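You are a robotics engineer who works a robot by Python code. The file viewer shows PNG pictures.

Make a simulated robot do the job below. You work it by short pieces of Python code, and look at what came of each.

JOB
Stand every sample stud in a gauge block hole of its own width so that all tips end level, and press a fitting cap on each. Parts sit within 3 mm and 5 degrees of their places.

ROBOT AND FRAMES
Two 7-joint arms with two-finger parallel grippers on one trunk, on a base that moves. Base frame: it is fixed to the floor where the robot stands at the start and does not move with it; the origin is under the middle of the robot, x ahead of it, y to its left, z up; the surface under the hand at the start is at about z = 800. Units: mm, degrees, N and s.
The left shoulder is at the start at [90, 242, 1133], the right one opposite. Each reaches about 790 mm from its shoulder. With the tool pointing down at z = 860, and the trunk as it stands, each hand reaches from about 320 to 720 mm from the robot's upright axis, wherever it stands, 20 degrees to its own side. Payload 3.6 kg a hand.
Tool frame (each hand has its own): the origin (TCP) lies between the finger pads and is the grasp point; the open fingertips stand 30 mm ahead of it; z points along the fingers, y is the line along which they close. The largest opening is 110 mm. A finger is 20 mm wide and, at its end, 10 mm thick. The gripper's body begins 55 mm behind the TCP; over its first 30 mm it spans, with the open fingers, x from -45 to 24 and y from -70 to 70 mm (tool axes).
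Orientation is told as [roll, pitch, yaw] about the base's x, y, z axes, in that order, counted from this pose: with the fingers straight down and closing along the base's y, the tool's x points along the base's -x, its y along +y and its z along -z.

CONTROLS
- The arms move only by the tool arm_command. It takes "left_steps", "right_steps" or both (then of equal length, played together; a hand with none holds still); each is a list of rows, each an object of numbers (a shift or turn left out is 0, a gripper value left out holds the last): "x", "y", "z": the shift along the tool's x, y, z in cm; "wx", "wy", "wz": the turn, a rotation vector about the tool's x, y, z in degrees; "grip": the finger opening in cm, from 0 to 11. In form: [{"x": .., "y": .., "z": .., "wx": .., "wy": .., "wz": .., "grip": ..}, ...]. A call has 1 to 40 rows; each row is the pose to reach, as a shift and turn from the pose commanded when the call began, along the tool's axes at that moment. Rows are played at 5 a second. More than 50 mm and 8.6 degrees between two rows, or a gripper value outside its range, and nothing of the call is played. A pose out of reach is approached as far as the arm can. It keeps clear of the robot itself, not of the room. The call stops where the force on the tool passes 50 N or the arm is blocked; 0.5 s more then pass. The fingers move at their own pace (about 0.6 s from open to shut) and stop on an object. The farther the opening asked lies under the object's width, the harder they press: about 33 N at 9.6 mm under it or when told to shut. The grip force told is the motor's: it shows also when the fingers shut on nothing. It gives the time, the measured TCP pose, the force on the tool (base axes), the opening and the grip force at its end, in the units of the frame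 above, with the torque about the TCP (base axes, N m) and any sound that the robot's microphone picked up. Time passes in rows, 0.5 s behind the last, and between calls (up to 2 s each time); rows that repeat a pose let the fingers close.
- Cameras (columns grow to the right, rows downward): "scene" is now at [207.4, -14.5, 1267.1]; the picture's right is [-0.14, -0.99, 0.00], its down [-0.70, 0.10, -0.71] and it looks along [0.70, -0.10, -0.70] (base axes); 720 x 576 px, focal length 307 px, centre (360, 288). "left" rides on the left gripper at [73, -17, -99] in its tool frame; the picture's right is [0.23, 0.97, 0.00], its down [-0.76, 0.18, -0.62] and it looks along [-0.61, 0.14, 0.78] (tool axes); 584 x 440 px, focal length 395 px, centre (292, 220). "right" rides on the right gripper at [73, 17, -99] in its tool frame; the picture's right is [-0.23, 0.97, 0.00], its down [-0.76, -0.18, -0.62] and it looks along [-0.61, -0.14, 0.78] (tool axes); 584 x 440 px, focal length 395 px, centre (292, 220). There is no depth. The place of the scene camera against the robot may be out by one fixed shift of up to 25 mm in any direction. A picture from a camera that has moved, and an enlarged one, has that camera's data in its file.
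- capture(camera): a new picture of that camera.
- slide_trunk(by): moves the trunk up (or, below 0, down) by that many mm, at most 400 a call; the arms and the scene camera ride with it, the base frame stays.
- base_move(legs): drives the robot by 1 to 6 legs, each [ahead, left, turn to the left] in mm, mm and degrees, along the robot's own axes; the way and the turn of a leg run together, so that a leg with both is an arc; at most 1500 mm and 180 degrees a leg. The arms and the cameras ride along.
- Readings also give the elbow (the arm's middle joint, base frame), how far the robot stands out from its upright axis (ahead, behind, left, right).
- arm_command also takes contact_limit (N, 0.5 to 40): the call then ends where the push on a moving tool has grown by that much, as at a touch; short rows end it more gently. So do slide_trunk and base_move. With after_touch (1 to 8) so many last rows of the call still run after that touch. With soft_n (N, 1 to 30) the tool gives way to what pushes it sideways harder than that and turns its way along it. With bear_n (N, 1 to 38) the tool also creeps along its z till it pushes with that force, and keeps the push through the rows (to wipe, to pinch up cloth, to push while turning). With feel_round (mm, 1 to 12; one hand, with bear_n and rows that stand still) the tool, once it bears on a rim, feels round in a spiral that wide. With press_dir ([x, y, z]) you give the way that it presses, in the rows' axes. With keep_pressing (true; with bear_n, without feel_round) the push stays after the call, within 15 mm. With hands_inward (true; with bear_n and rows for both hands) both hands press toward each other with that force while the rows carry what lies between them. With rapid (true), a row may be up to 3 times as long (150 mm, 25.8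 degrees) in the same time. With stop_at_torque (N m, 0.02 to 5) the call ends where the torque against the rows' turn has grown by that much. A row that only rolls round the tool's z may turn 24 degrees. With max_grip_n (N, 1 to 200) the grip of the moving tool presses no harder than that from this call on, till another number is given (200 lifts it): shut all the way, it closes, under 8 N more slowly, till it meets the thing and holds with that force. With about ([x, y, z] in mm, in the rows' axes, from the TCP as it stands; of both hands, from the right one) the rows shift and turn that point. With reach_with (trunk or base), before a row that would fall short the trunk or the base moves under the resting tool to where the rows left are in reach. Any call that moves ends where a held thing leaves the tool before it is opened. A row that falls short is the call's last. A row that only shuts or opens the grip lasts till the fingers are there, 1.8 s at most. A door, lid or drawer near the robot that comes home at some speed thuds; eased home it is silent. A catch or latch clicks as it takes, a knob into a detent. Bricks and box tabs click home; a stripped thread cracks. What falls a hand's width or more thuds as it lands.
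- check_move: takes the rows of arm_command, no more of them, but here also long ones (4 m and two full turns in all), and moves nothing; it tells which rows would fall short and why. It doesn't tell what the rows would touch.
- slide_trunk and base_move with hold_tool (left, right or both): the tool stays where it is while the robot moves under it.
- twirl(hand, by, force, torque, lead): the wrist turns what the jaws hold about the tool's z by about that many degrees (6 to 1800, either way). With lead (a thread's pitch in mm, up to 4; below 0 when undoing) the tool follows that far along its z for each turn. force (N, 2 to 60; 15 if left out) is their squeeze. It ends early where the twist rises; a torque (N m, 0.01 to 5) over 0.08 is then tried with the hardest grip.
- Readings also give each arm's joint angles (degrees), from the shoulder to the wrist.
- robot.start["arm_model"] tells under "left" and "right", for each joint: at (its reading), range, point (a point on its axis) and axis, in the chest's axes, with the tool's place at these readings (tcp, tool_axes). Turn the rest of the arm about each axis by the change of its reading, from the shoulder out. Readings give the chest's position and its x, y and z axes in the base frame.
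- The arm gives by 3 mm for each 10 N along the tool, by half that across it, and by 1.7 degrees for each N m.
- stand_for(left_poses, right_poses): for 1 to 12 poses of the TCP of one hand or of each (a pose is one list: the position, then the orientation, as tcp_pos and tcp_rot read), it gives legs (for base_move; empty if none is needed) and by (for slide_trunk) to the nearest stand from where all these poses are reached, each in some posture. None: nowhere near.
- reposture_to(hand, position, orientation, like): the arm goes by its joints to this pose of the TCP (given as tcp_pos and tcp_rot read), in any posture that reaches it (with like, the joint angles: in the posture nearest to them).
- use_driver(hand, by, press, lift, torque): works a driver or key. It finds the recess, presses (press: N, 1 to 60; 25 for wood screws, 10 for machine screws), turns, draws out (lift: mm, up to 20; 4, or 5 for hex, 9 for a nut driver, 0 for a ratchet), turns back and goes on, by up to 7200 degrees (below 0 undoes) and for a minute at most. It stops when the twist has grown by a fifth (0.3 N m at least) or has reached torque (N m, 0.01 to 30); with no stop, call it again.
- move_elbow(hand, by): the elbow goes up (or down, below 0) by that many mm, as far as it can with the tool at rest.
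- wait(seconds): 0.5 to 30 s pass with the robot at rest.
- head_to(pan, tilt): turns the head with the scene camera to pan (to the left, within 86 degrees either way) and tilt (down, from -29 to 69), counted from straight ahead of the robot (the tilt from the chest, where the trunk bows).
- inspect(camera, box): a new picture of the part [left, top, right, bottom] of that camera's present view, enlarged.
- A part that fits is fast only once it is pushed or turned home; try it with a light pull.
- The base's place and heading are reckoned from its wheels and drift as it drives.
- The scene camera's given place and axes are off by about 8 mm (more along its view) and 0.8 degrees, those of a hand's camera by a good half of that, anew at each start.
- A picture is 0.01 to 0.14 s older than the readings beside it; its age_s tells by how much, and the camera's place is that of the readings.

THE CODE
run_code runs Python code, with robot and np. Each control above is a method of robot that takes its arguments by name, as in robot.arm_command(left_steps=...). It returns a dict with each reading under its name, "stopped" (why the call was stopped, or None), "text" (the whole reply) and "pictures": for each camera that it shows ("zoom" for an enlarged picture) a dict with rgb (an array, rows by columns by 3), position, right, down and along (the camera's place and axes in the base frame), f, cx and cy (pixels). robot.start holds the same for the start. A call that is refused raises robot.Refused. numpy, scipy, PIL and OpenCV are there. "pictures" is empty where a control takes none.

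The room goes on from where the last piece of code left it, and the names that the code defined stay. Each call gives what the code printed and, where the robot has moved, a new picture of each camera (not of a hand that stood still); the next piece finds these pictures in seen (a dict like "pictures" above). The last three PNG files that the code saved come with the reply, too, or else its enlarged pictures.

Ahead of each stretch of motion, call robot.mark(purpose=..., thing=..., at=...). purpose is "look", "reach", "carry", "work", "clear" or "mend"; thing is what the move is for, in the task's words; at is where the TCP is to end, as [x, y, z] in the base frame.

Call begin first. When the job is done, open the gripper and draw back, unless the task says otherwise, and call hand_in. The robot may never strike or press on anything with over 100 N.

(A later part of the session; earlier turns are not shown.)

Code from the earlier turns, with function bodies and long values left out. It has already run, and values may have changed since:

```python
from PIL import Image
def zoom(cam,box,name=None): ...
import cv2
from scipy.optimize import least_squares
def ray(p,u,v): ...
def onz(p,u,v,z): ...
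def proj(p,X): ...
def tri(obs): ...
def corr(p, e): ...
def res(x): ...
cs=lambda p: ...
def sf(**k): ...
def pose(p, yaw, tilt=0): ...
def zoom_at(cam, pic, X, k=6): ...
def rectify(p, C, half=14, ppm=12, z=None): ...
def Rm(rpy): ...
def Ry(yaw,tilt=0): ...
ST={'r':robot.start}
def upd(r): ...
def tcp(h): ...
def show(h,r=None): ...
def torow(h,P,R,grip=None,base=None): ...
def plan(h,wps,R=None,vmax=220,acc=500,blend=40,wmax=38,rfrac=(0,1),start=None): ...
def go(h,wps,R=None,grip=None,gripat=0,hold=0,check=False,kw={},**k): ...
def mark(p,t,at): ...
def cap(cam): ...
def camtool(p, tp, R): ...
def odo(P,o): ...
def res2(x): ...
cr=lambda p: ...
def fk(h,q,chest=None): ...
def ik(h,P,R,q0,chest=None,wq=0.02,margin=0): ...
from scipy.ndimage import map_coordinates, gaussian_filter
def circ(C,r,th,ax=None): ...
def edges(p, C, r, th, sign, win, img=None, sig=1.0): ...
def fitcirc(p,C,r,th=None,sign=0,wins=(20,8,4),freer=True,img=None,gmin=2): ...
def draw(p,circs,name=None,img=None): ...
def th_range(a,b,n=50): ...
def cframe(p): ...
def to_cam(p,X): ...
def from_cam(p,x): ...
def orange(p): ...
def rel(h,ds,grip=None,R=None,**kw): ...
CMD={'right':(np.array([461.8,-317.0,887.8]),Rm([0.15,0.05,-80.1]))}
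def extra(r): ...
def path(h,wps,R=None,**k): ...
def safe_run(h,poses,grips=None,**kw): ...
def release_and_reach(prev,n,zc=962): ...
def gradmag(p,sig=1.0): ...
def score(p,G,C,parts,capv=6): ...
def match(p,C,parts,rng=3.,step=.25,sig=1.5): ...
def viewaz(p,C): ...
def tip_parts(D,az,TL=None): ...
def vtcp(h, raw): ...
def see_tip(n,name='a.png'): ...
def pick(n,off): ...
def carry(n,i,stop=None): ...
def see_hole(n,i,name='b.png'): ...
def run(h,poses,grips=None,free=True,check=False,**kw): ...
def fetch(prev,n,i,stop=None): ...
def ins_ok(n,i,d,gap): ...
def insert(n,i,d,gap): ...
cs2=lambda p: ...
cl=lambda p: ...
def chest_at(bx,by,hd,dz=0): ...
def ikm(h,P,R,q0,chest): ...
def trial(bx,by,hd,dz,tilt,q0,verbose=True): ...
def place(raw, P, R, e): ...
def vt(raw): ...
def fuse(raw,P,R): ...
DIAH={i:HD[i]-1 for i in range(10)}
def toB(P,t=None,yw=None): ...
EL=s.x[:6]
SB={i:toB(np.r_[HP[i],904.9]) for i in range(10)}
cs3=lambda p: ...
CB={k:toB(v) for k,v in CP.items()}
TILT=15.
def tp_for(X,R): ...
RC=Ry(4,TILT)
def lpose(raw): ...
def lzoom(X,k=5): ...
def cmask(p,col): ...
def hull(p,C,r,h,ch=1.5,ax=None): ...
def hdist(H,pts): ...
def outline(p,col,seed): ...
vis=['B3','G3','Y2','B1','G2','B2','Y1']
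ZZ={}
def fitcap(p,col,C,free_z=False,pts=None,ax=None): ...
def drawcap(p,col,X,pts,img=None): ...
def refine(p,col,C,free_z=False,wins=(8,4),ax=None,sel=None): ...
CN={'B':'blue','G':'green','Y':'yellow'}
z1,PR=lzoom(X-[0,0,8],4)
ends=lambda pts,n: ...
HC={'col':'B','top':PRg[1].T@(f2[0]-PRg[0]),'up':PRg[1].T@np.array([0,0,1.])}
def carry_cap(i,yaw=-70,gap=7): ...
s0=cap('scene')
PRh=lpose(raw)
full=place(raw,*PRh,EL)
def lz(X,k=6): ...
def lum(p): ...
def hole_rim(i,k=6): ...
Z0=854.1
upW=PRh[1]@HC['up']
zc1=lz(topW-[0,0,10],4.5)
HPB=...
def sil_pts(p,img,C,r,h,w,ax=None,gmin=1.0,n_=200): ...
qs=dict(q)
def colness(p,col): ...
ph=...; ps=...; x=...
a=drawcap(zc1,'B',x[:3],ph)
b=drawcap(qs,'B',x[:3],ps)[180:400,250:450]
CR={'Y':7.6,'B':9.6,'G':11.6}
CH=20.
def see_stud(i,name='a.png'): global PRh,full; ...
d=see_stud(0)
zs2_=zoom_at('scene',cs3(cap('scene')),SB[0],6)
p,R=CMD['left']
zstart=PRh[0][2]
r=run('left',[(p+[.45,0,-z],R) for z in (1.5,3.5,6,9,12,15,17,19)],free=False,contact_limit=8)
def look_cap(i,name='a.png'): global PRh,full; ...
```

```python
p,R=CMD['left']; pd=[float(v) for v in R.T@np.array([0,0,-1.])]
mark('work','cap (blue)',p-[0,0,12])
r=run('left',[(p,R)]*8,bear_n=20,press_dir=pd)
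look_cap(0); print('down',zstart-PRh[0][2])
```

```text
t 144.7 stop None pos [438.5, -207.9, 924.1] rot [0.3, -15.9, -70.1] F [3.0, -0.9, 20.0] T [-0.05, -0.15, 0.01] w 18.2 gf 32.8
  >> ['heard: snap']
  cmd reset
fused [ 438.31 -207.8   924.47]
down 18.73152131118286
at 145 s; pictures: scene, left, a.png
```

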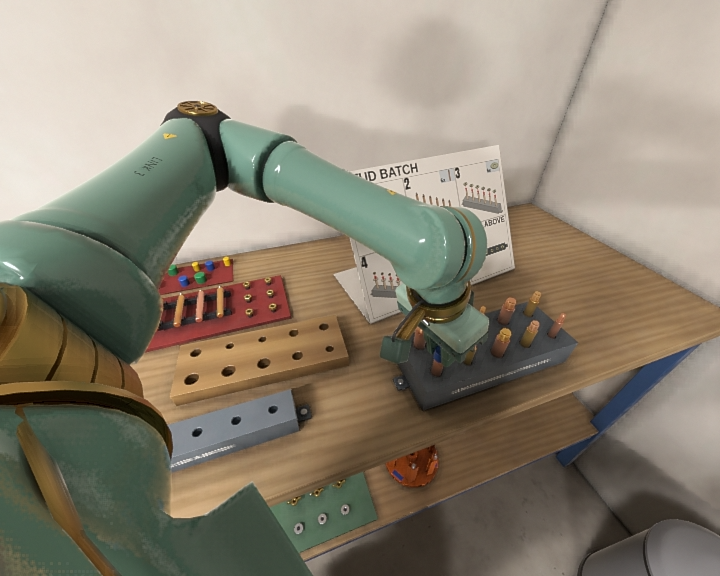

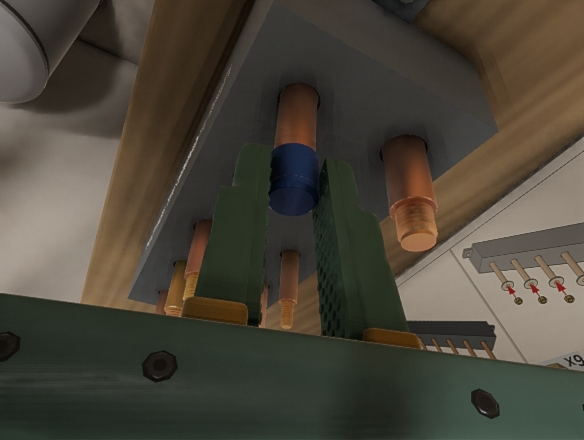

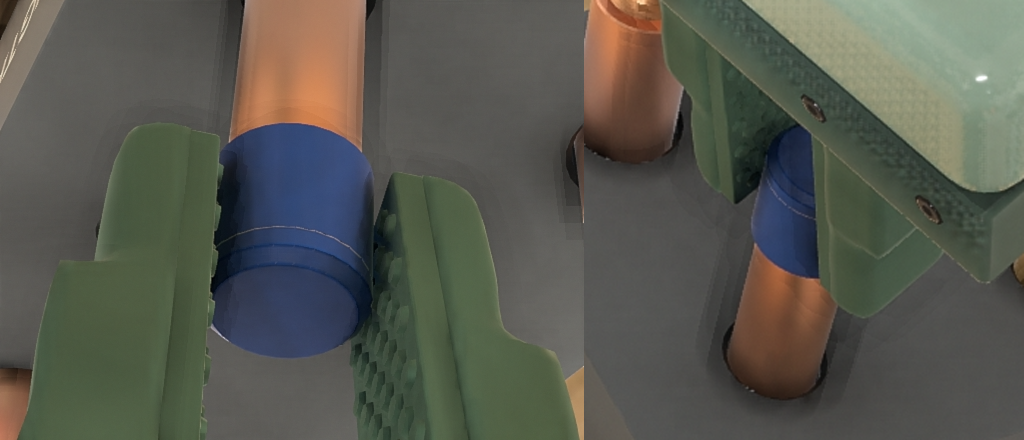

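```python
CMD['left']=(PRh[0].copy(),R); p=CMD['left'][0]
mark('work','cap (blue), light pull',p+[0,0,3])
r=run('left',[(p+[0,0,2],R),(p+[0,0,3.5],R),(p+[0,0,3.5],R)],free=False)
look_cap(0)
```

```text
t 145.4 stop None pos [438.6, -208.0, 924.2] rot [0.4, -15.6, -70.1] F [3.2, -0.9, 13.6] T [-0.09, -0.14, 0.0] w 18.2 gf 32.5
  resid [ 0.29 -0.2  -3.77] [-0.47 -0.48  0.08]
fused [ 437.9  -207.76  925.67]
at 145 s; pictures: scene, a.png
```

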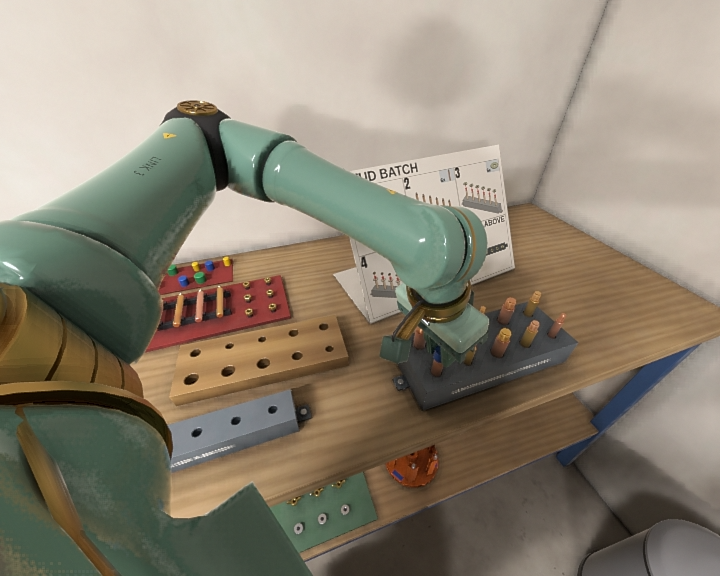

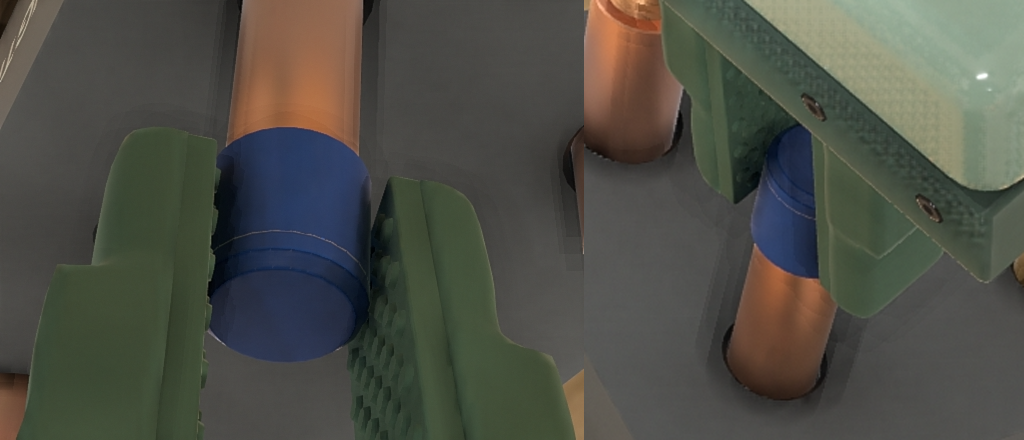

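```python
CMD['left']=(np.array([438.3,-207.8,916.8]),R); p=CMD['left'][0]
r=run('left',[(p+[0,0,5],R),(p+[0,0,9],R),(p+[0,0,11],R),(p+[0,0,11],R)],free=False)
look_cap(0); print(vt(cap('left'))[0])
```

```text
t 146.5 stop None pos [438.1, -207.6, 930.5] rot [0.0, -15.3, -70.1] F [1.3, -2.2, -2.6] T [-0.14, -0.05, 0.01] w 18.2 gf 32.8
  resid [-0.2  0.2  2.7] [-0.31 -0.01 -0.03]
fused [ 438.18 -207.39  929.5 ]
[ 438.14 -206.76  930.21]
at 147 s; pictures: scene, left, a.png
```

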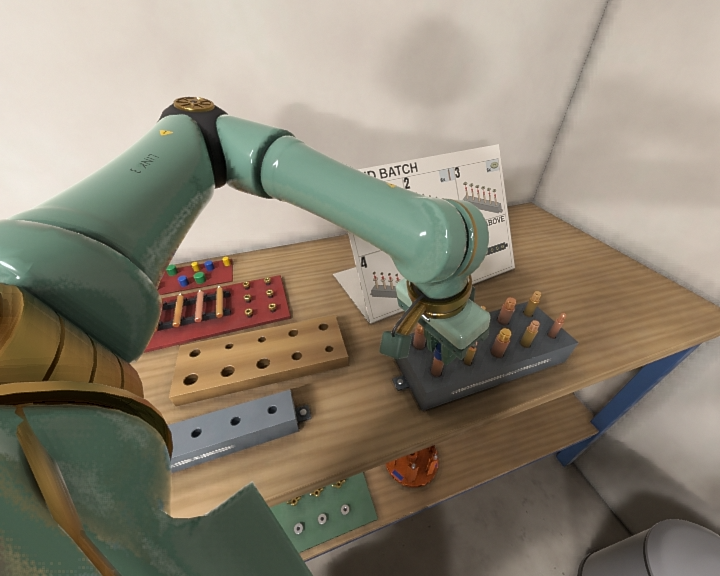

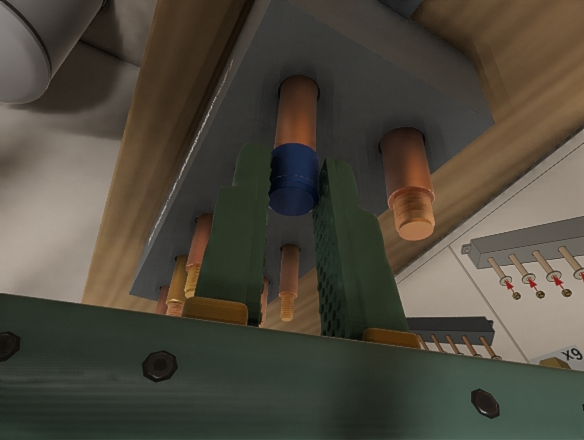

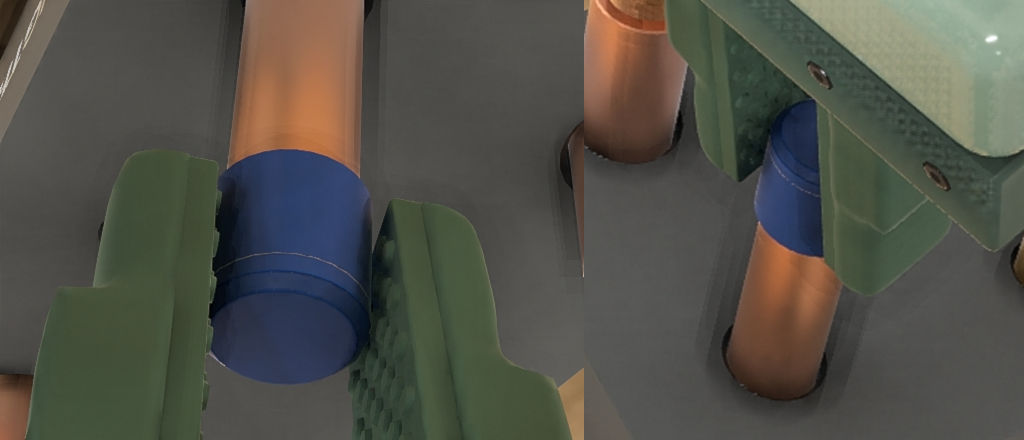

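```python
CMD['left']=(np.array([438.2,-207.4,930.6]),R)
ZC=822.5
for k in vis: CB[k]=refine(ZZ[k],k[0],np.r_[CB[k][:2]+[1.3,.8],ZC])[0]
for k in ('B0','G1','Y3'): CB[k]=np.r_[CB[k][:2]+[1,.5],ZC]
print({k:v.round(1).tolist() for k,v in CB.items()})
for r_ in (9.6,9.65,9.7):
    CR['B']=r_; print(r_,refine(z1,'B',[876,145,822.5],True,wins=(10,4))[:3],refine(ZZ['B3'],'B',CB['B3'],True)[:3])
CR['B']=9.6
def setdown_release(lift):
    p,R=CMD['left']; q_=p-[0,0,lift+.6]
    mark('clear','cap (%s)'%CN[HC['col']],q_)
    run('left',[(p-[0,0,lift*.6],R),(q_,R),(q_,R),(q_,R)],[None,None,None,2*CR[HC['col']]+10],free=False)
def reach_cap(k,yaw,opening,gapz=7):
    global RC
    p,R=CMD['left']; RC=Ry(yaw,TILT); X=CB[k]
    T=tp_for([X[0],X[1],ZC+gapz+9.4],RC)
    mark('reach','cap (%s)'%CN[k[0]],tp_for([X[0],X[1],816],RC))
    pl=path('left',[[p[0],p[1],p[2]+48],[640,40,985],[T[0]-4,T[1],T[2]+50],T],RC,blend=[26,120,40],vmax=230,acc=300,rfrac=(.08,.88))
    gs=[None]*(len(pl)+1)
    if abs(opening-ST['r']['left_gripper_width'])>=3: gs[len(pl)//2]=opening
    safe_run('left',pl+[pl[-1]],gs); print(len(pl),ST['r']['left_joint angles'])
def see_cap(k,name='a.png'):
    global PRh,full
    raw=cap('left'); PRh=lpose(raw); full=place(raw,*PRh,EL); z=lz(CB[k]-[0,0,9],4)
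    X=fitcap(z,k[0],CB[k])[0]; f=refine(z,k[0],X,False,wins=(10,4)); ff=refine(z,k[0],f[0],True,wins=(5,4))
    print('cap',f[:3],'free',ff[:3],'prior',CB[k],'resid',PRh[0]-CMD['left'][0])
    Image.fromarray(drawcap(z,k[0],f[0],f[3])).save(name); return f[0]
setdown_release(6.2)
reach_cap('G3',-55,32)
X=see_cap('G3')
```

```text
{'B0': [873.7, 371.8, 822.5], 'G1': [848.6, 303.8, 822.5], 'Y1': [883.0, 314.4, 822.5], 'G2': [905.8, 271.8, 822.5], 'B1': [850.8, 236.1, 822.5], 'G3': [854.1, 199.6, 822.5], 'Y2': [906.7, 215.9, 822.5], 'B2': [901.7, 182.8, 822.5], 'B3': [874.8, 144.9, 822.5], 'Y3': [908.9, 142.4, 822.5]}
9.6 (array([874.61, 144.82, 824.13]), 0.64322129158802, 112) (array([874.2 , 144.77, 823.36]), 0.5107400213488233, 128)
9.65 (array([874.91, 144.91, 823.85]), 0.5541512914581368, 121) (array([874.62, 144.82, 822.76]), 0.43633541462386205, 139)
9.7 (array([875.23, 145.01, 823.56]), 0.480598058221716, 133) (array([875.01, 144.87, 822.2 ]), 0.27445185868350563, 149)
t 147.6 stop None pos [438.0, -206.8, 923.3] rot [-0.3, -15.0, -70.0] F [-0.1, 0.7, -1.2] T [-0.01, 0.0, -0.01] w 29.2 gf 0.0
  resid [-0.2  0.6 -0.5] [-0.13  0.36 -0.  ]
t 152.2 stop None pos [849.8, 203.8, 859.9] rot [-0.1, -14.8, -55.0] F [-1.0, -0.6, 0.2] T [0.02, -0.02, 0.03] w 29.2 gf 0.0
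  resid [-0.9  -0.65 -1.22] [ 0.11  0.19 -0.03]
19 [140.6, 107.9, -128.1, 64.8, 113.8, -86.7, -10.2]
cap (array([852.9 , 186.19, 822.5 ]), 1.1658859487882296, 12) free (array([862.99, 171.94, 806.5 ]), 0.8144314025818602, 22) prior [854.11 199.57 822.5 ] resid [-1.19 -0.43 -0.33]
at 152 s; pictures: scene, left, a.png
```

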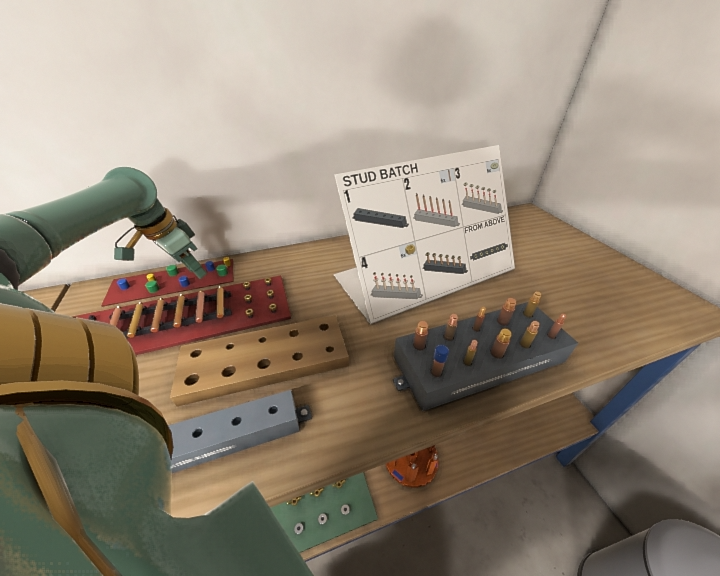

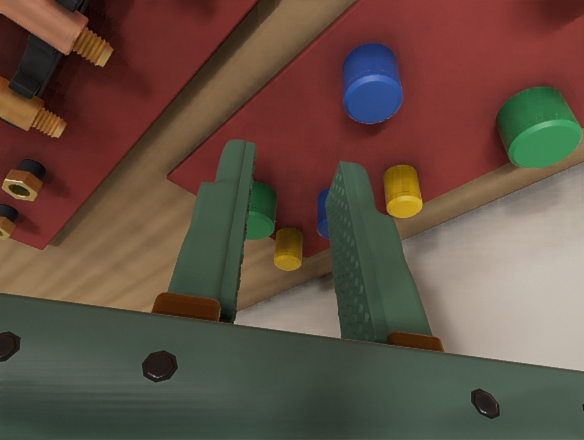

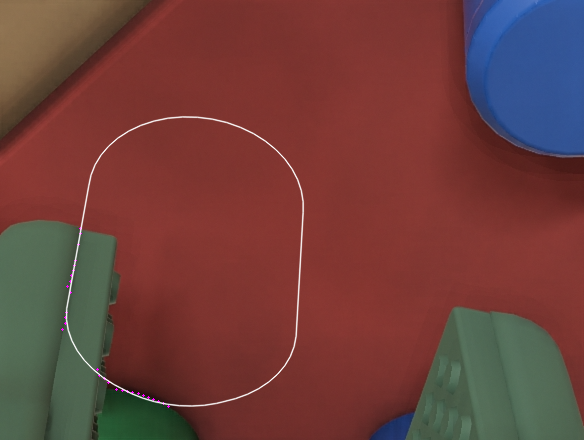

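```python
print(ST['r']['text'])
za_=zoom('left',[200,150,360,290],'a.png')
zb_=zoom('scene',[135,225,255,321],'b.png')
Image.fromarray(s0['rgb']).crop((135,225,255,321)).resize((720,576),Image.BICUBIC).save('c.png')
for nm,uv in (('green top?',(258,222)),('Y3',(288,258)),('Y2',(403,205)),('B1',(372,104)),('G2',(543,141))): print(nm,onz(full,*uv,822.5))
```

```text
t: 152.2
left_tcp_pos: [849.8, 203.8, 859.9]
left_tcp_rot: [-0.1, -14.8, -55.0]
left_ft_force: [-1.0, -0.6, 0.2]
left_ft_torque: [0.02, -0.02, 0.03]
left_gripper_width: 29.2
left_gripper_force: 0.0
left_joint angles: [140.6, 107.9, -128.1, 64.8, 113.8, -86.7, -10.2]
left_elbow: [541.8, 321.3, 1072.4]
right_tcp_pos: [56.9, -369.9, 1098.2]
right_tcp_rot: [0.0, -0.3, -151.8]
right_ft_force: [0.4, -0.3, -0.7]
right_ft_torque: [-0.01, 0.0, 0.01]
right_gripper_width: 27.9
right_gripper_force: 0.0
right_joint angles: [128.2, 53.8, -90.4, 121.4, -108.5, 124.3, -61.9]
right_elbow: [-225.1, -388.2, 1230.1]
left joints allow a turn about the tool's z of: [160.0, -190.0]
trunk travel left (down, up): [-250.0, 513.0]
robot x, y, heading: [49.2, 85.9, -59.9]
stands out: [455.0, 308.0, 808.0, 538.0]
chest position: [84.8, 24.5, 1138.5]
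chest axes: [[0.4917, -0.8487, -0.1947], [0.8653, 0.5013, -0.0001], [0.0977, -0.1684, 0.9809]]
head pan, tilt: [45.0, 39.9]
green top? [874.43 155.84 822.5 ]
Y3 [907.21 145.01 822.5 ]
Y2 [905.15 215.16 822.5 ]
B1 [852.14 233.87 822.5 ]
G2 [903.77 271.12 822.5 ]
at 152 s; pictures: a.png, b.png, c.png
```

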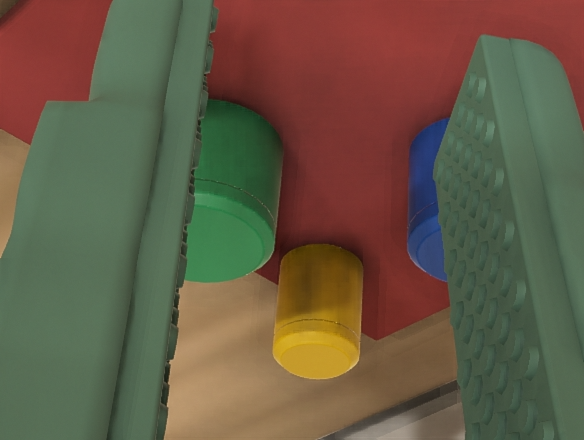

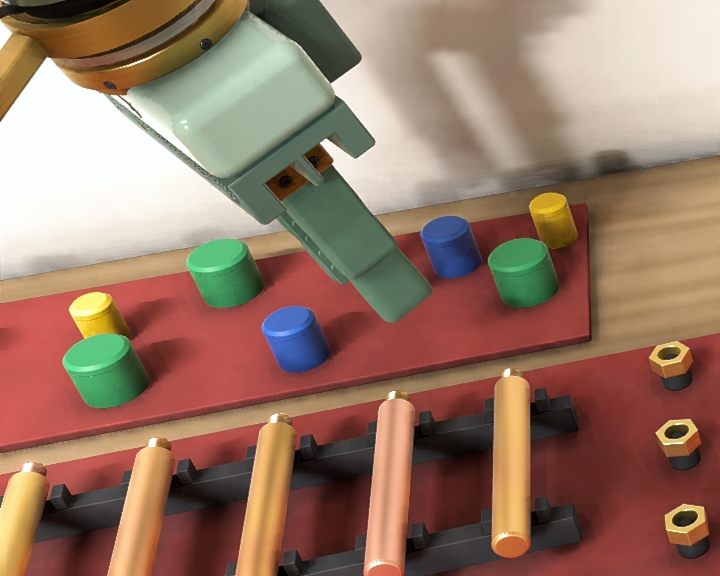

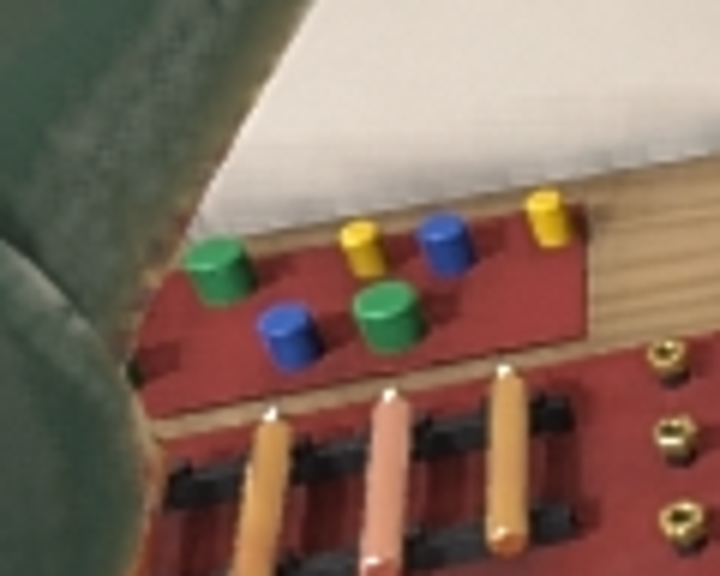

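```python
def fit_dims(z,col,C):
    x=np.r_[C[:2],CR[col],20.]
    for w in (10,4,3):
        CR[col]=x[2]; globals()['CH']=x[3]
        pts=refine(z,col,np.r_[x[:2],C[2]],False,wins=(w,))[3]
        s=least_squares(lambda x:hdist(hull(z,np.r_[x[:2],C[2]],x[2],x[3])[0],pts),x,loss='cauchy',f_scale=.7); x=s.x
    return x,np.median(np.abs(s.fun))
zz={k:lz(CB[k]-[0,0,9],4) for k in ('B1','Y2','G2')}
for k in zz: print(k,fit_dims(zz[k],k[0],fitcap(zz[k],k[0],CB[k])[0]))
for k in ('B3','B1','G3','Y2'): print('far',k,fit_dims(ZZ[k],k[0],CB[k]))
print('z1',fit_dims(z1,'B',np.array([876,145,822.5])))
CR={'Y':7.7,'B':9.7,'G':11.7}; CH=20.
XB=see_cap('B1')
zq=lz([874,156,813],4); fg=refine(zq,'G',[874.4,155.8,ZC],False,wins=(15,8,4),sel=lambda pts,n:n[:,0]>-.2); print(fg[:3]); Image.fromarray(drawcap(zq,'G',fg[0],fg[3])).save('b.png')
zq=lz([907,145,813],5); fy=refine(zq,'Y',[907.2,145,ZC],False,wins=(15,8,4)); print(fy[:3]); Image.fromarray(drawcap(zq,'Y',fy[0],fy[3])).save('c.png')
```

```text
B1 (array([852.11, 234.24,   9.8 ,  20.05]), np.float64(0.24715730187071472))
Y2 (array([908.48, 214.12,   7.76,  19.99]), np.float64(0.2453225942267352))
G2 (array([907.76, 270.75,  11.85,  19.74]), np.float64(0.2515355080741415))
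far B3 (array([874.71, 144.82,   9.72,  19.7 ]), np.float64(0.2549646848659677))
far B1 (array([850.8 , 236.  ,   9.69,  19.79]), np.float64(0.24920326611179178))
far G3 (array([854.1 , 199.46,  11.72,  19.74]), np.float64(0.2502458002344383))
far Y2 (array([906.58, 215.83,   7.68,  19.74]), np.float64(0.2456593080990217))
z1 (array([876.4 , 145.31,   9.85,  20.06]), np.float64(0.27329321208335955))
cap (array([852.03, 234.34, 822.5 ]), 1.0603509878335444, 78) free (array([851.49, 234.57, 823.47]), 0.2468157400364248, 158) prior [850.81 236.08 822.5 ] resid [-1.19 -0.43 -0.33]
(array([876.8 , 150.74, 822.5 ]), 0.7703598340555509, 35)
(array([906.65, 145.18, 822.5 ]), 0.5605516686080989, 32)
at 152 s; pictures: a.png, b.png, c.png
```

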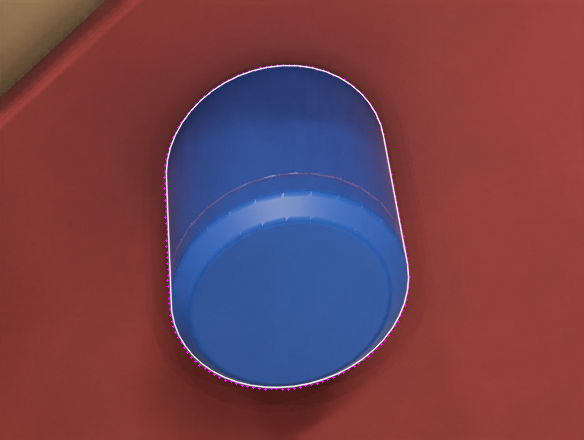

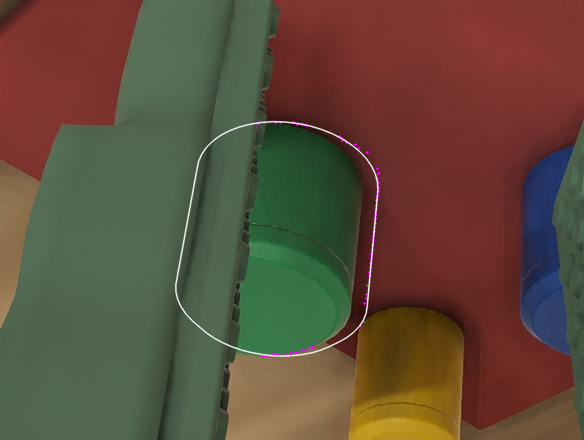

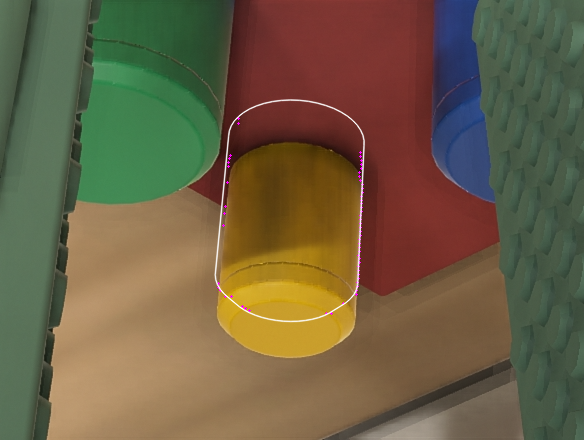

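```python
CR={'Y':7.7,'B':9.7,'G':11.7}; CH=19.8; ZC=823.1
CB['G3']=np.array([874.8,151,ZC]); CB['Y3']=np.array([909.3,141.7,ZC])
for k in ('B2','Y2','G2','Y1','B0','G1','B1'): CB[k]=np.r_[CB[k][:2]-[.4,.3],ZC]
def grab_cap(k,X,purpose='reach',over=False):
    global HC
    p,R=CMD['left']; resid=PRh[0]-p
    T=tp_for([X[0],X[1],816.3],RC)-0.5*resid
    mark(purpose,'cap (%s)'%CN[k[0]],T)
    wps=[(p+T)/2*[1,1,0]+[0,0,p[2]+9],[T[0],T[1],p[2]+6],T] if over else [[T[0],T[1],T[2]+24],T]
    pl=path('left',wps,RC,blend=[14,7] if over else [8],vmax=60,acc=150)
    safe_run('left',pl+[pl[-1]]*2,[None]*(len(pl)+1)+[max(2*CR[k[0]]-12,0)],free=False)
    return held(k,X)
def held(k,X,name='a.png'):
    global HC,full,PRh
    raw=cap('left'); PRh=lpose(raw); full=place(raw,*PRh,EL); z=lz(X-[0,0,9],4)
    lat=PRh[1][:,1]; X0=X-lat*((X-PRh[0])@lat-0.1); X0[2]=ZC
    f=refine(z,k[0],X0,False,wins=(25,10,4),sel=ends); ff=refine(z,k[0],f[0],True,wins=(5,3),sel=ends)
    HC={'col':k[0],'top':PRh[1].T@(f[0]-PRh[0]),'up':PRh[1].T@np.array([0,0,1.])}
    print('held',f[:3],'free',ff[:3],'in tool',HC['top'],'width',ST['r']['left_gripper_width'])
    Image.fromarray(drawcap(z,k[0],f[0],f[3])).save(name)
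    assert abs(ST['r']['left_gripper_width']-2*CR[k[0]]+1.2)<1.3
XB=refine(zz['B1'],'B',[851.7,234.5,ZC])[0]; print(XB)
grab_cap('B1',XB,over=True)
```

```text
[851.63 234.5  823.1 ]
t 154.5 stop None pos [847.6, 240.7, 838.0] rot [-0.1, -14.9, -54.9] F [-0.5, 0.1, 0.9] T [0.02, 0.0, -0.04] w 18.3 gf 32.6
  resid [-1.21  1.11 -0.68] [0.03 0.14 0.07]
held (array([852.47, 234.68, 823.1 ]), 0.7636313815679276, 45) free (array([851.76, 235.35, 824.17]), 0.22216166288785644, 74) in tool [-3.49  0.2  16.21] width 18.3
at 155 s; pictures: scene, left, a.png
```

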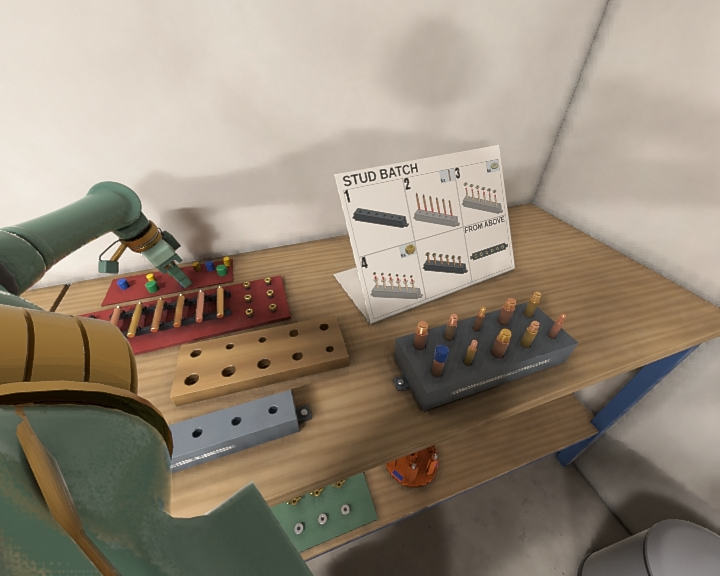

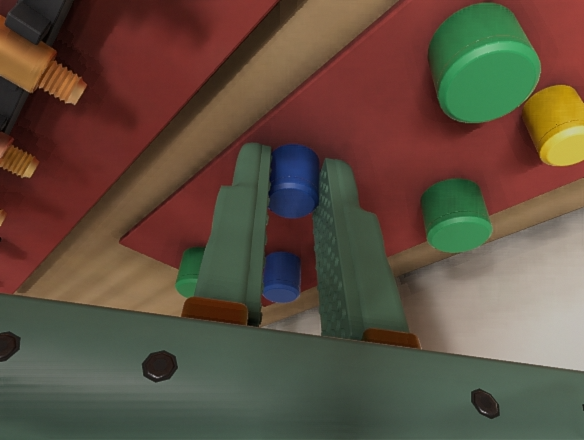

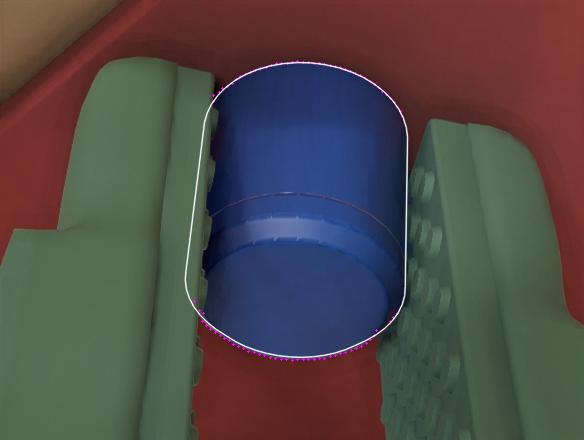

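```python
def slow_tail(pl,T,R,n=4):
    a=pl[-1][0]; fr={3:[.5,.85,1],4:[.38,.7,.92,1]}[n]
    return pl+[(a+(T-a)*f,R) for f in fr]
def carry_cap(i,yaw=-70,gap=5.5):
    p,R=CMD['left']; RS=Ry(yaw,TILT); bot=HC['top']-HC['up']*CH
    T=np.r_[HPB[i],906.0+gap]-RS@bot
    mark('carry','cap (%s)'%CN[HC['col']],T-[0,0,gap+16])
    pl=path('left',[[p[0]-2,p[1],915.],[640,40,995],[T[0],T[1],T[2]+50],T+[0,0,22]],RS,blend=[48,120,26],vmax=225,acc=280,rfrac=(.08,.88))
    pl=slow_tail(pl,T,RS)
    safe_run('left',pl); print(len(pl),ST['r']['left_joint angles'],ST['r']['left_elbow'])
carry_cap(9)
d=see_stud(9)
```

```text
t 161.1 stop None pos [512.7, -433.7, 945.6] rot [0.1, -15.1, -69.8] F [0.4, 0.1, 0.9] T [-0.02, 0.02, -0.04] w 18.3 gf 32.3
  resid [-0.7   0.93 -0.45] [-0.06 -0.13  0.23]
28 [104.5, 18.4, -97.7, 58.9, 113.4, -86.6, 57.0] [516.9, -101.2, 1147.6]
rims [(0.02, 70), (0.011, 25)] spacing 57.97 hole [ 515.32 -440.94  853.73]
tip [ 515.81 -441.27  905.73] 0.73 lean [ 0.49 -0.34] cap bottom [ 515.98 -441.52  911.19] d [-0.17  0.25 -5.46] resid [-0.15  0.02 -0.23]
at 161 s; pictures: scene, left, a.png
```

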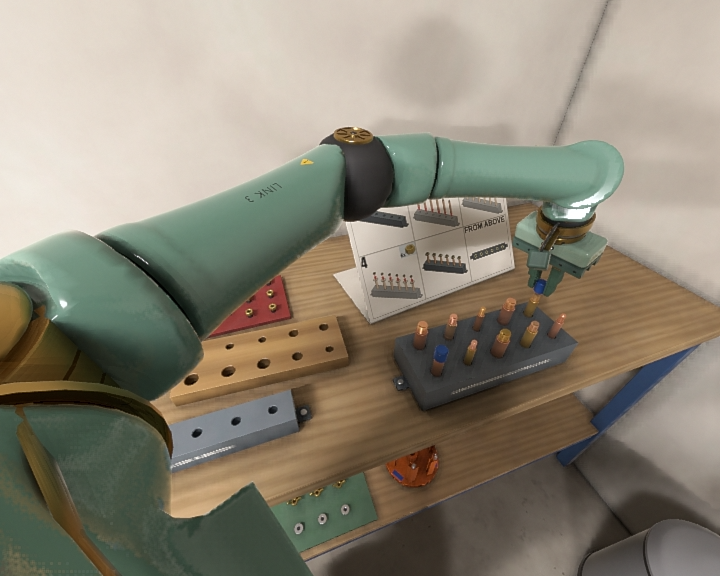

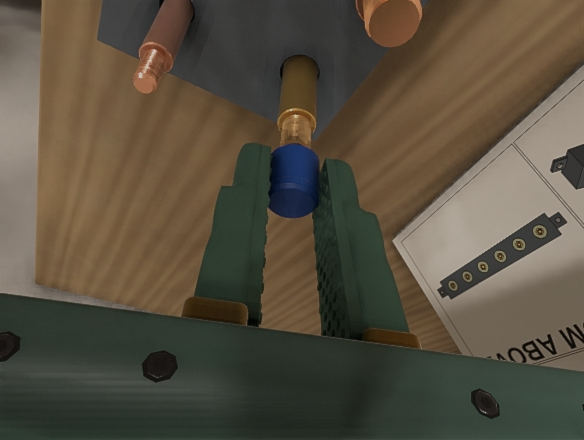

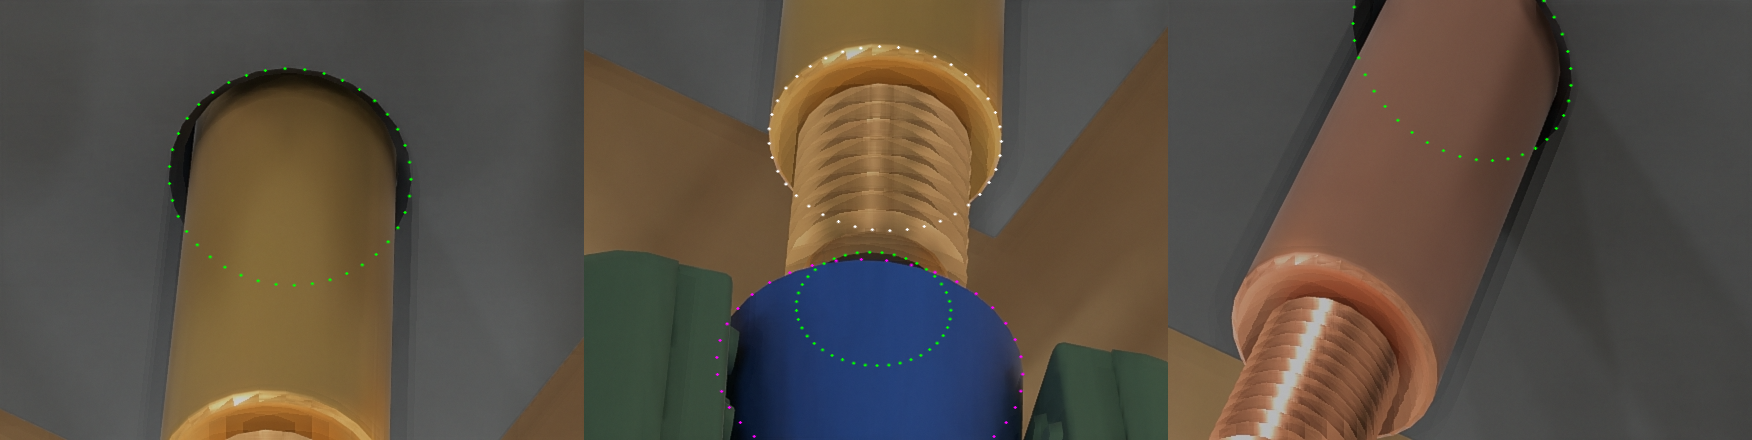

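```python
def press_cap(i,d):
    p,R=CMD['left']; gap=-d[2]; resid=PRh[0]-p; z0=PRh[0][2]; dd=d[:2]+0.4*resid[:2]-[.15,0]
    mark('work','cap (%s)'%CN[HC['col']],p+np.r_[dd,-gap-16])
    zs=[min(1.5,gap-2.5),gap-1.5,gap+.8,gap+2.8]
    r=run('left',[(p+np.r_[dd,-z],R) for z in zs],free=False,contact_limit=7)
    a=(tcp('left')[0][2]+vt(cap('left'))[0][2])/2; print('  entered',z0-a-gap)
    if r['stopped'] and z0-a-gap<2.0: CMD['left']=(CMD['left'][0],R); look_cap(i); raise RuntimeError('did not enter')
    p1=CMD['left'][0]; CMD['left']=(p1,R)
    pd=[float(v) for v in R.T@np.array([0,0,-1.])]
    r=run('left',[(p1,R)]*7,bear_n=20,press_dir=pd)
    a=(tcp('left')[0][2]+vt(cap('left'))[0][2])/2; print('  seated',z0-a-gap); snap='snap' in r['text']
    F=r['left_ft_force'][2]; CMD['left']=(np.r_[p1[:2],a-F*0.4],R)
    if not snap or z0-a-gap<14.5: look_cap(i); raise RuntimeError('no snap')
    return a
def pull(i,a):
    p,R=CMD['left']; top=np.r_[p[:2],a+3.5]
    mark('work','cap (%s), light pull'%CN[HC['col']],top)
    run('left',[(p+(top-p)*f,R) for f in (.45,.8,1)],free=False)
    b=(tcp('left')[0][2]+vt(cap('left'))[0][2])/2; look_cap(i,'b.png'); print('  lifted',b-a)
    CMD['left']=(np.r_[p[:2],(b*2+top[2])/3],R); return CMD['left'][0][2]-a
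a=press_cap(9,d); lift=pull(9,a)
```

```text
t 162.2 stop None pos [515.7, -434.2, 938.6] rot [0.1, -15.1, -69.8] F [0.0, -1.0, 1.6] T [0.02, -0.01, 0.01] w 18.3 gf 32.4
  resid [ 2.81 -0.01  0.9 ] [-0.05 -0.1   0.18]
  entered 0.8659369178905081
t 163.9 stop None pos [513.4, -434.6, 922.5] rot [0.0, -16.0, -69.7] F [0.1, -1.1, 20.0] T [-0.19, -0.08, 0.0] w 18.3 gf 32.9
  >> ['heard: snap']
  cmd reset
  seated 17.33506727876363
t 164.7 stop None pos [514.8, -434.1, 923.3] rot [-0.1, -15.3, -69.7] F [-0.4, -2.8, -0.4] T [-0.18, 0.0, 0.02] w 18.3 gf 31.8
  resid [ 1.91  0.09 -3.13] [-0.3   0.01  0.23]
fused [ 513.76 -434.3   924.19]
  lifted 0.1388870473310817
at 165 s; pictures: scene, left, b.png
```

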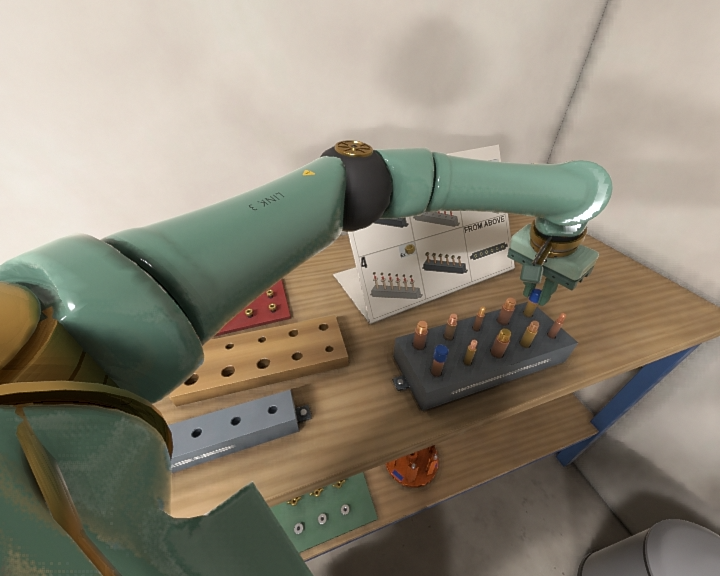

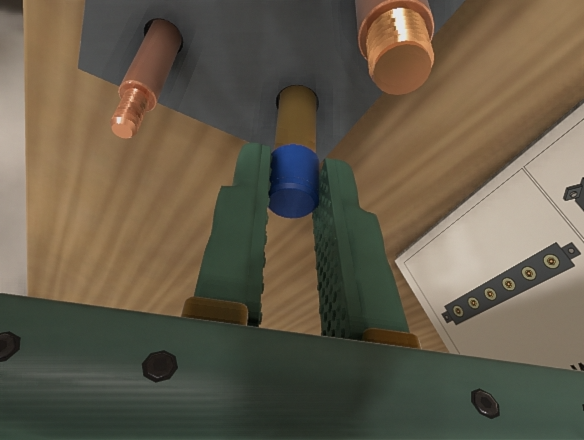

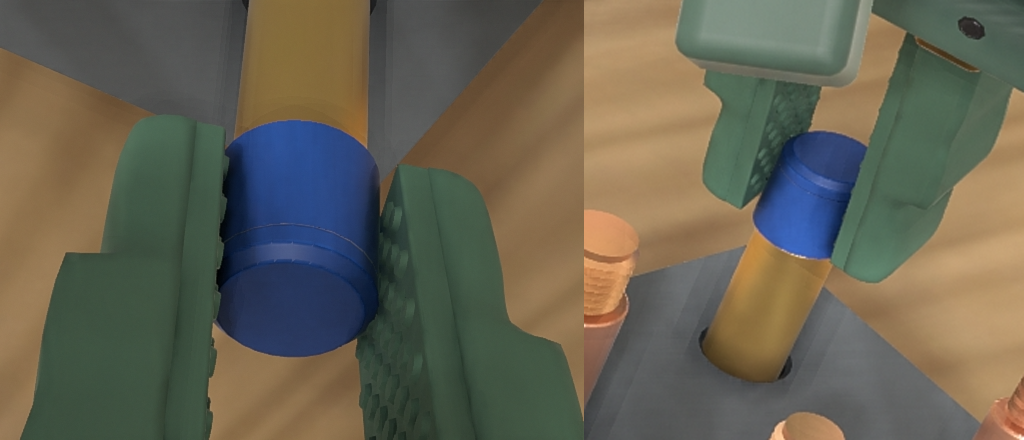

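```python
p,R=CMD['left']; CMD['left']=(np.r_[p[:2],923.2],R); p=CMD['left'][0]
run('left',[(p+[0,0,2.2],R),(p+[0,0,3.2],R)],free=False); look_cap(9,'b.png'); print(vt(cap('left'))[0])
```

```text
t 165.5 stop None pos [514.4, -435.0, 926.9] rot [-0.2, -15.3, -69.8] F [-1.0, -2.6, -2.0] T [-0.21, 0.05, -0.01] w 18.3 gf 31.9
  resid [ 1.51 -0.81  0.5 ] [-0.34  0.1   0.1 ]
fused [ 513.85 -434.26  926.54]
[ 514.27 -433.6   926.32]
at 165 s; pictures: scene, b.png
```

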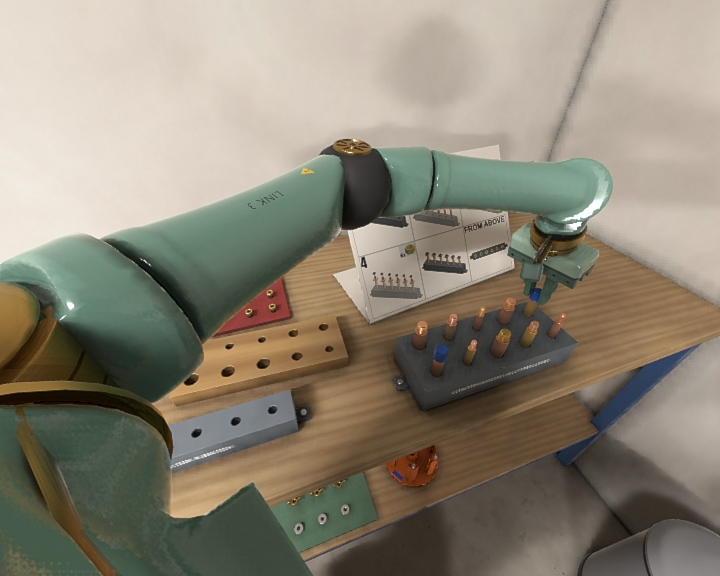

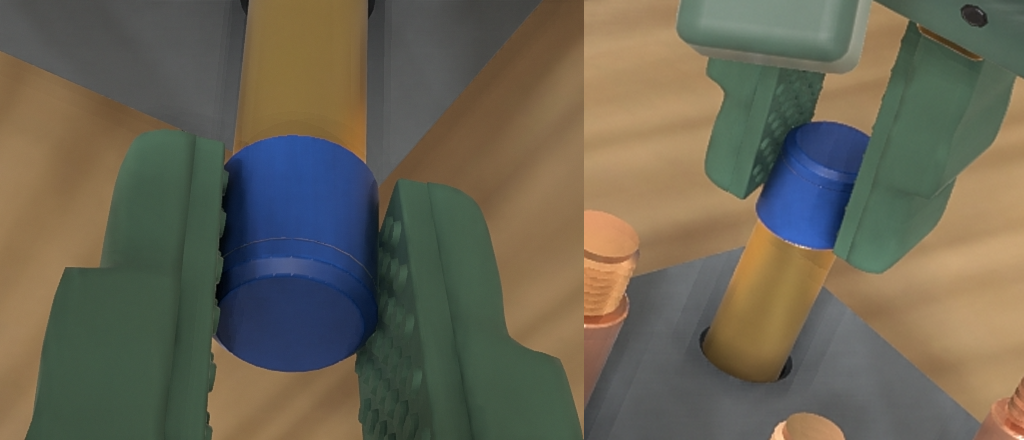

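```python
def reach_cap(k,yaw,opening,gapz=13):
    global RC
    p,R=CMD['left']; RC=Ry(yaw,TILT); X=CB[k]
    T=tp_for([X[0],X[1],ZC+gapz+9.4],RC)
    mark('reach','cap (%s)'%CN[k[0]],tp_for([X[0],X[1],816],RC))
    pl=path('left',[[p[0],p[1],p[2]+60],[640,40,995],[T[0]-3,T[1],T[2]+70],T+[0,0,28]],RC,blend=[34,120,42],vmax=225,acc=280,rfrac=(.08,.86))
    pl=slow_tail(pl,T,RC)
    gs=[None]*len(pl)
    if abs(opening-ST['r']['left_gripper_width'])>=3: gs[len(pl)//2]=opening
    safe_run('left',pl,gs); print(len(pl),ST['r']['left_joint angles'])
def setdown_release(lift,opening):
    p,R=CMD['left']; q_=p-[0,0,lift+.6]
    mark('clear','cap (%s)'%CN[HC['col']],q_)
    run('left',[(p-[0,0,lift*.7],R),(q_,R),(q_,R)],[None,None,opening],free=False)
def see_cap(k,name='a.png'):
    global PRh,full
    raw=cap('left'); PRh=lpose(raw); full=place(raw,*PRh,EL); z=lz(CB[k]-[0,0,9],4)
    # coarse: best overlap of the model outline with the cap's colour
    m=cmask(z,k[0]).astype(np.float32)*2-1; best=None
    for a in np.arange(-6,6.1,1):
        for b in np.arange(-6,6.1,1):
            H,uv=hull(z,CB[k]+[a,b,0],CR[k[0]],CH); mm=np.zeros(m.shape,np.uint8); cv2.fillConvexPoly(mm,np.round(uv[H.vertices]).astype(np.int32),1)
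            s=(m*mm).sum()
            if best is None or s>best[0]: best=(s,a,b)
    X=CB[k]+[best[1],best[2],0]; f=refine(z,k[0],X,False,wins=(16,8,4)); ff=refine(z,k[0],f[0],True,wins=(5,4))
    print('cap',f[:3],'free',ff[:3],'prior',CB[k],'resid',PRh[0]-CMD['left'][0])
    Image.fromarray(drawcap(z,k[0],f[0],f[3])).save(name); return f[0],ff[2]
setdown_release(3.4,31)
reach_cap('G3',13,31)
X,nq=see_cap('G3')
```

```text
t 166.3 stop None pos [513.8, -433.2, 924.0] rot [-0.2, -14.7, -69.6] F [-1.1, 0.3, -0.2] T [0.0, 0.03, -0.01] w 30.9 gf 0.2
  resid [0.91 0.99 1.6 ] [0.23 0.31 0.3 ]
t 172.2 stop None pos [870.6, 151.8, 868.1] rot [0.0, -14.8, 13.2] F [0.8, -0.4, -0.5] T [0.0, 0.03, -0.02] w 30.9 gf 0.1
  resid [1.6  2.14 0.38] [-0.05  0.19  0.2 ]
27 [122.6, 94.9, -123.9, 70.6, 103.5, -80.3, 75.5]
cap (array([875.09, 151.05, 823.1 ]), 0.25393507816497163, 147) free (array([875.03, 151.02, 823.18]), 0.24685496855630618, 145) prior [874.8 151.  823.1] resid [0.32 1.02 0.22]
at 172 s; pictures: scene, left, a.png
```

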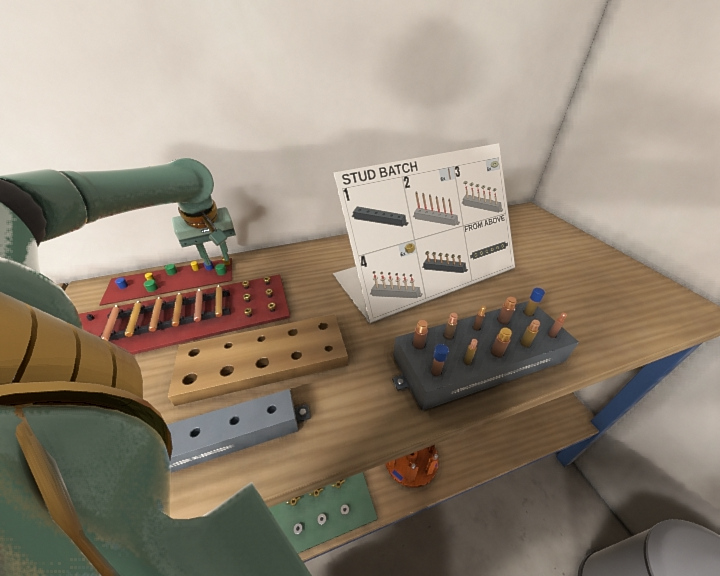

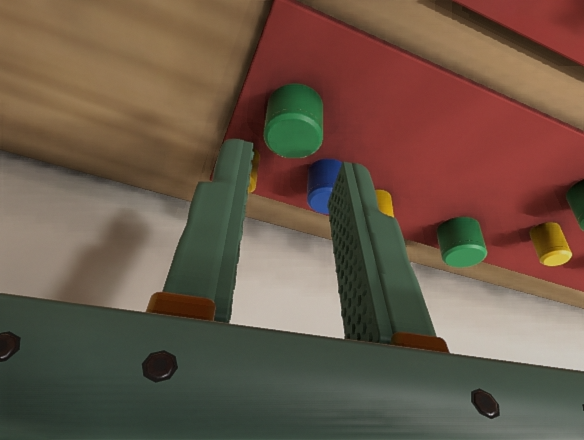

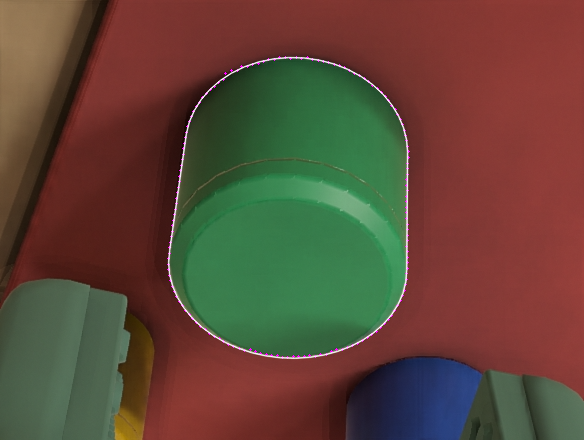

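```python
grab_cap('G3',X)
held_name=None
Image.open('a.png').save('c.png')
carry_cap(8)
d=see_stud(8)
```

```text
t 174.1 stop None pos [869.1, 151.2, 840.2] rot [0.1, -14.7, 13.2] F [0.6, -1.1, 0.7] T [0.01, -0.02, 0.04] w 21.7 gf 33.0
  resid [-0.02  2.01  1.79] [0.03 0.31 0.23]
held (array([874.62, 152.03, 823.1 ]), 0.6251909415130967, 51) free (array([874.06, 151.8 , 823.77]), 0.2883169113989975, 76) in tool [-1.65  0.14 16.84] width 21.7
t 179.6 stop None pos [510.7, -377.6, 946.9] rot [-0.2, -15.1, -69.8] F [0.8, -0.2, -0.1] T [0.0, 0.01, -0.04] w 21.7 gf 32.7
  resid [ 0.98  0.54 -0.24] [-0.16  0.15  0.15]
26 [103.7, 30.8, -93.9, 80.6, 109.4, -90.7, 68.0] [564.5, -47.6, 1141.2]
rims [(0.038, 70), (0.019, 19)] spacing 57.98 hole [ 510.98 -384.21  853.75]
tip [ 510.83 -384.06  905.75] 0.62 lean [-0.15  0.15] cap bottom [ 512.09 -383.42  911.15] d [-1.27 -0.64 -5.4 ] resid [ 0.07  0.27 -0.31]
at 180 s; pictures: scene, left, c.png, a.png
```

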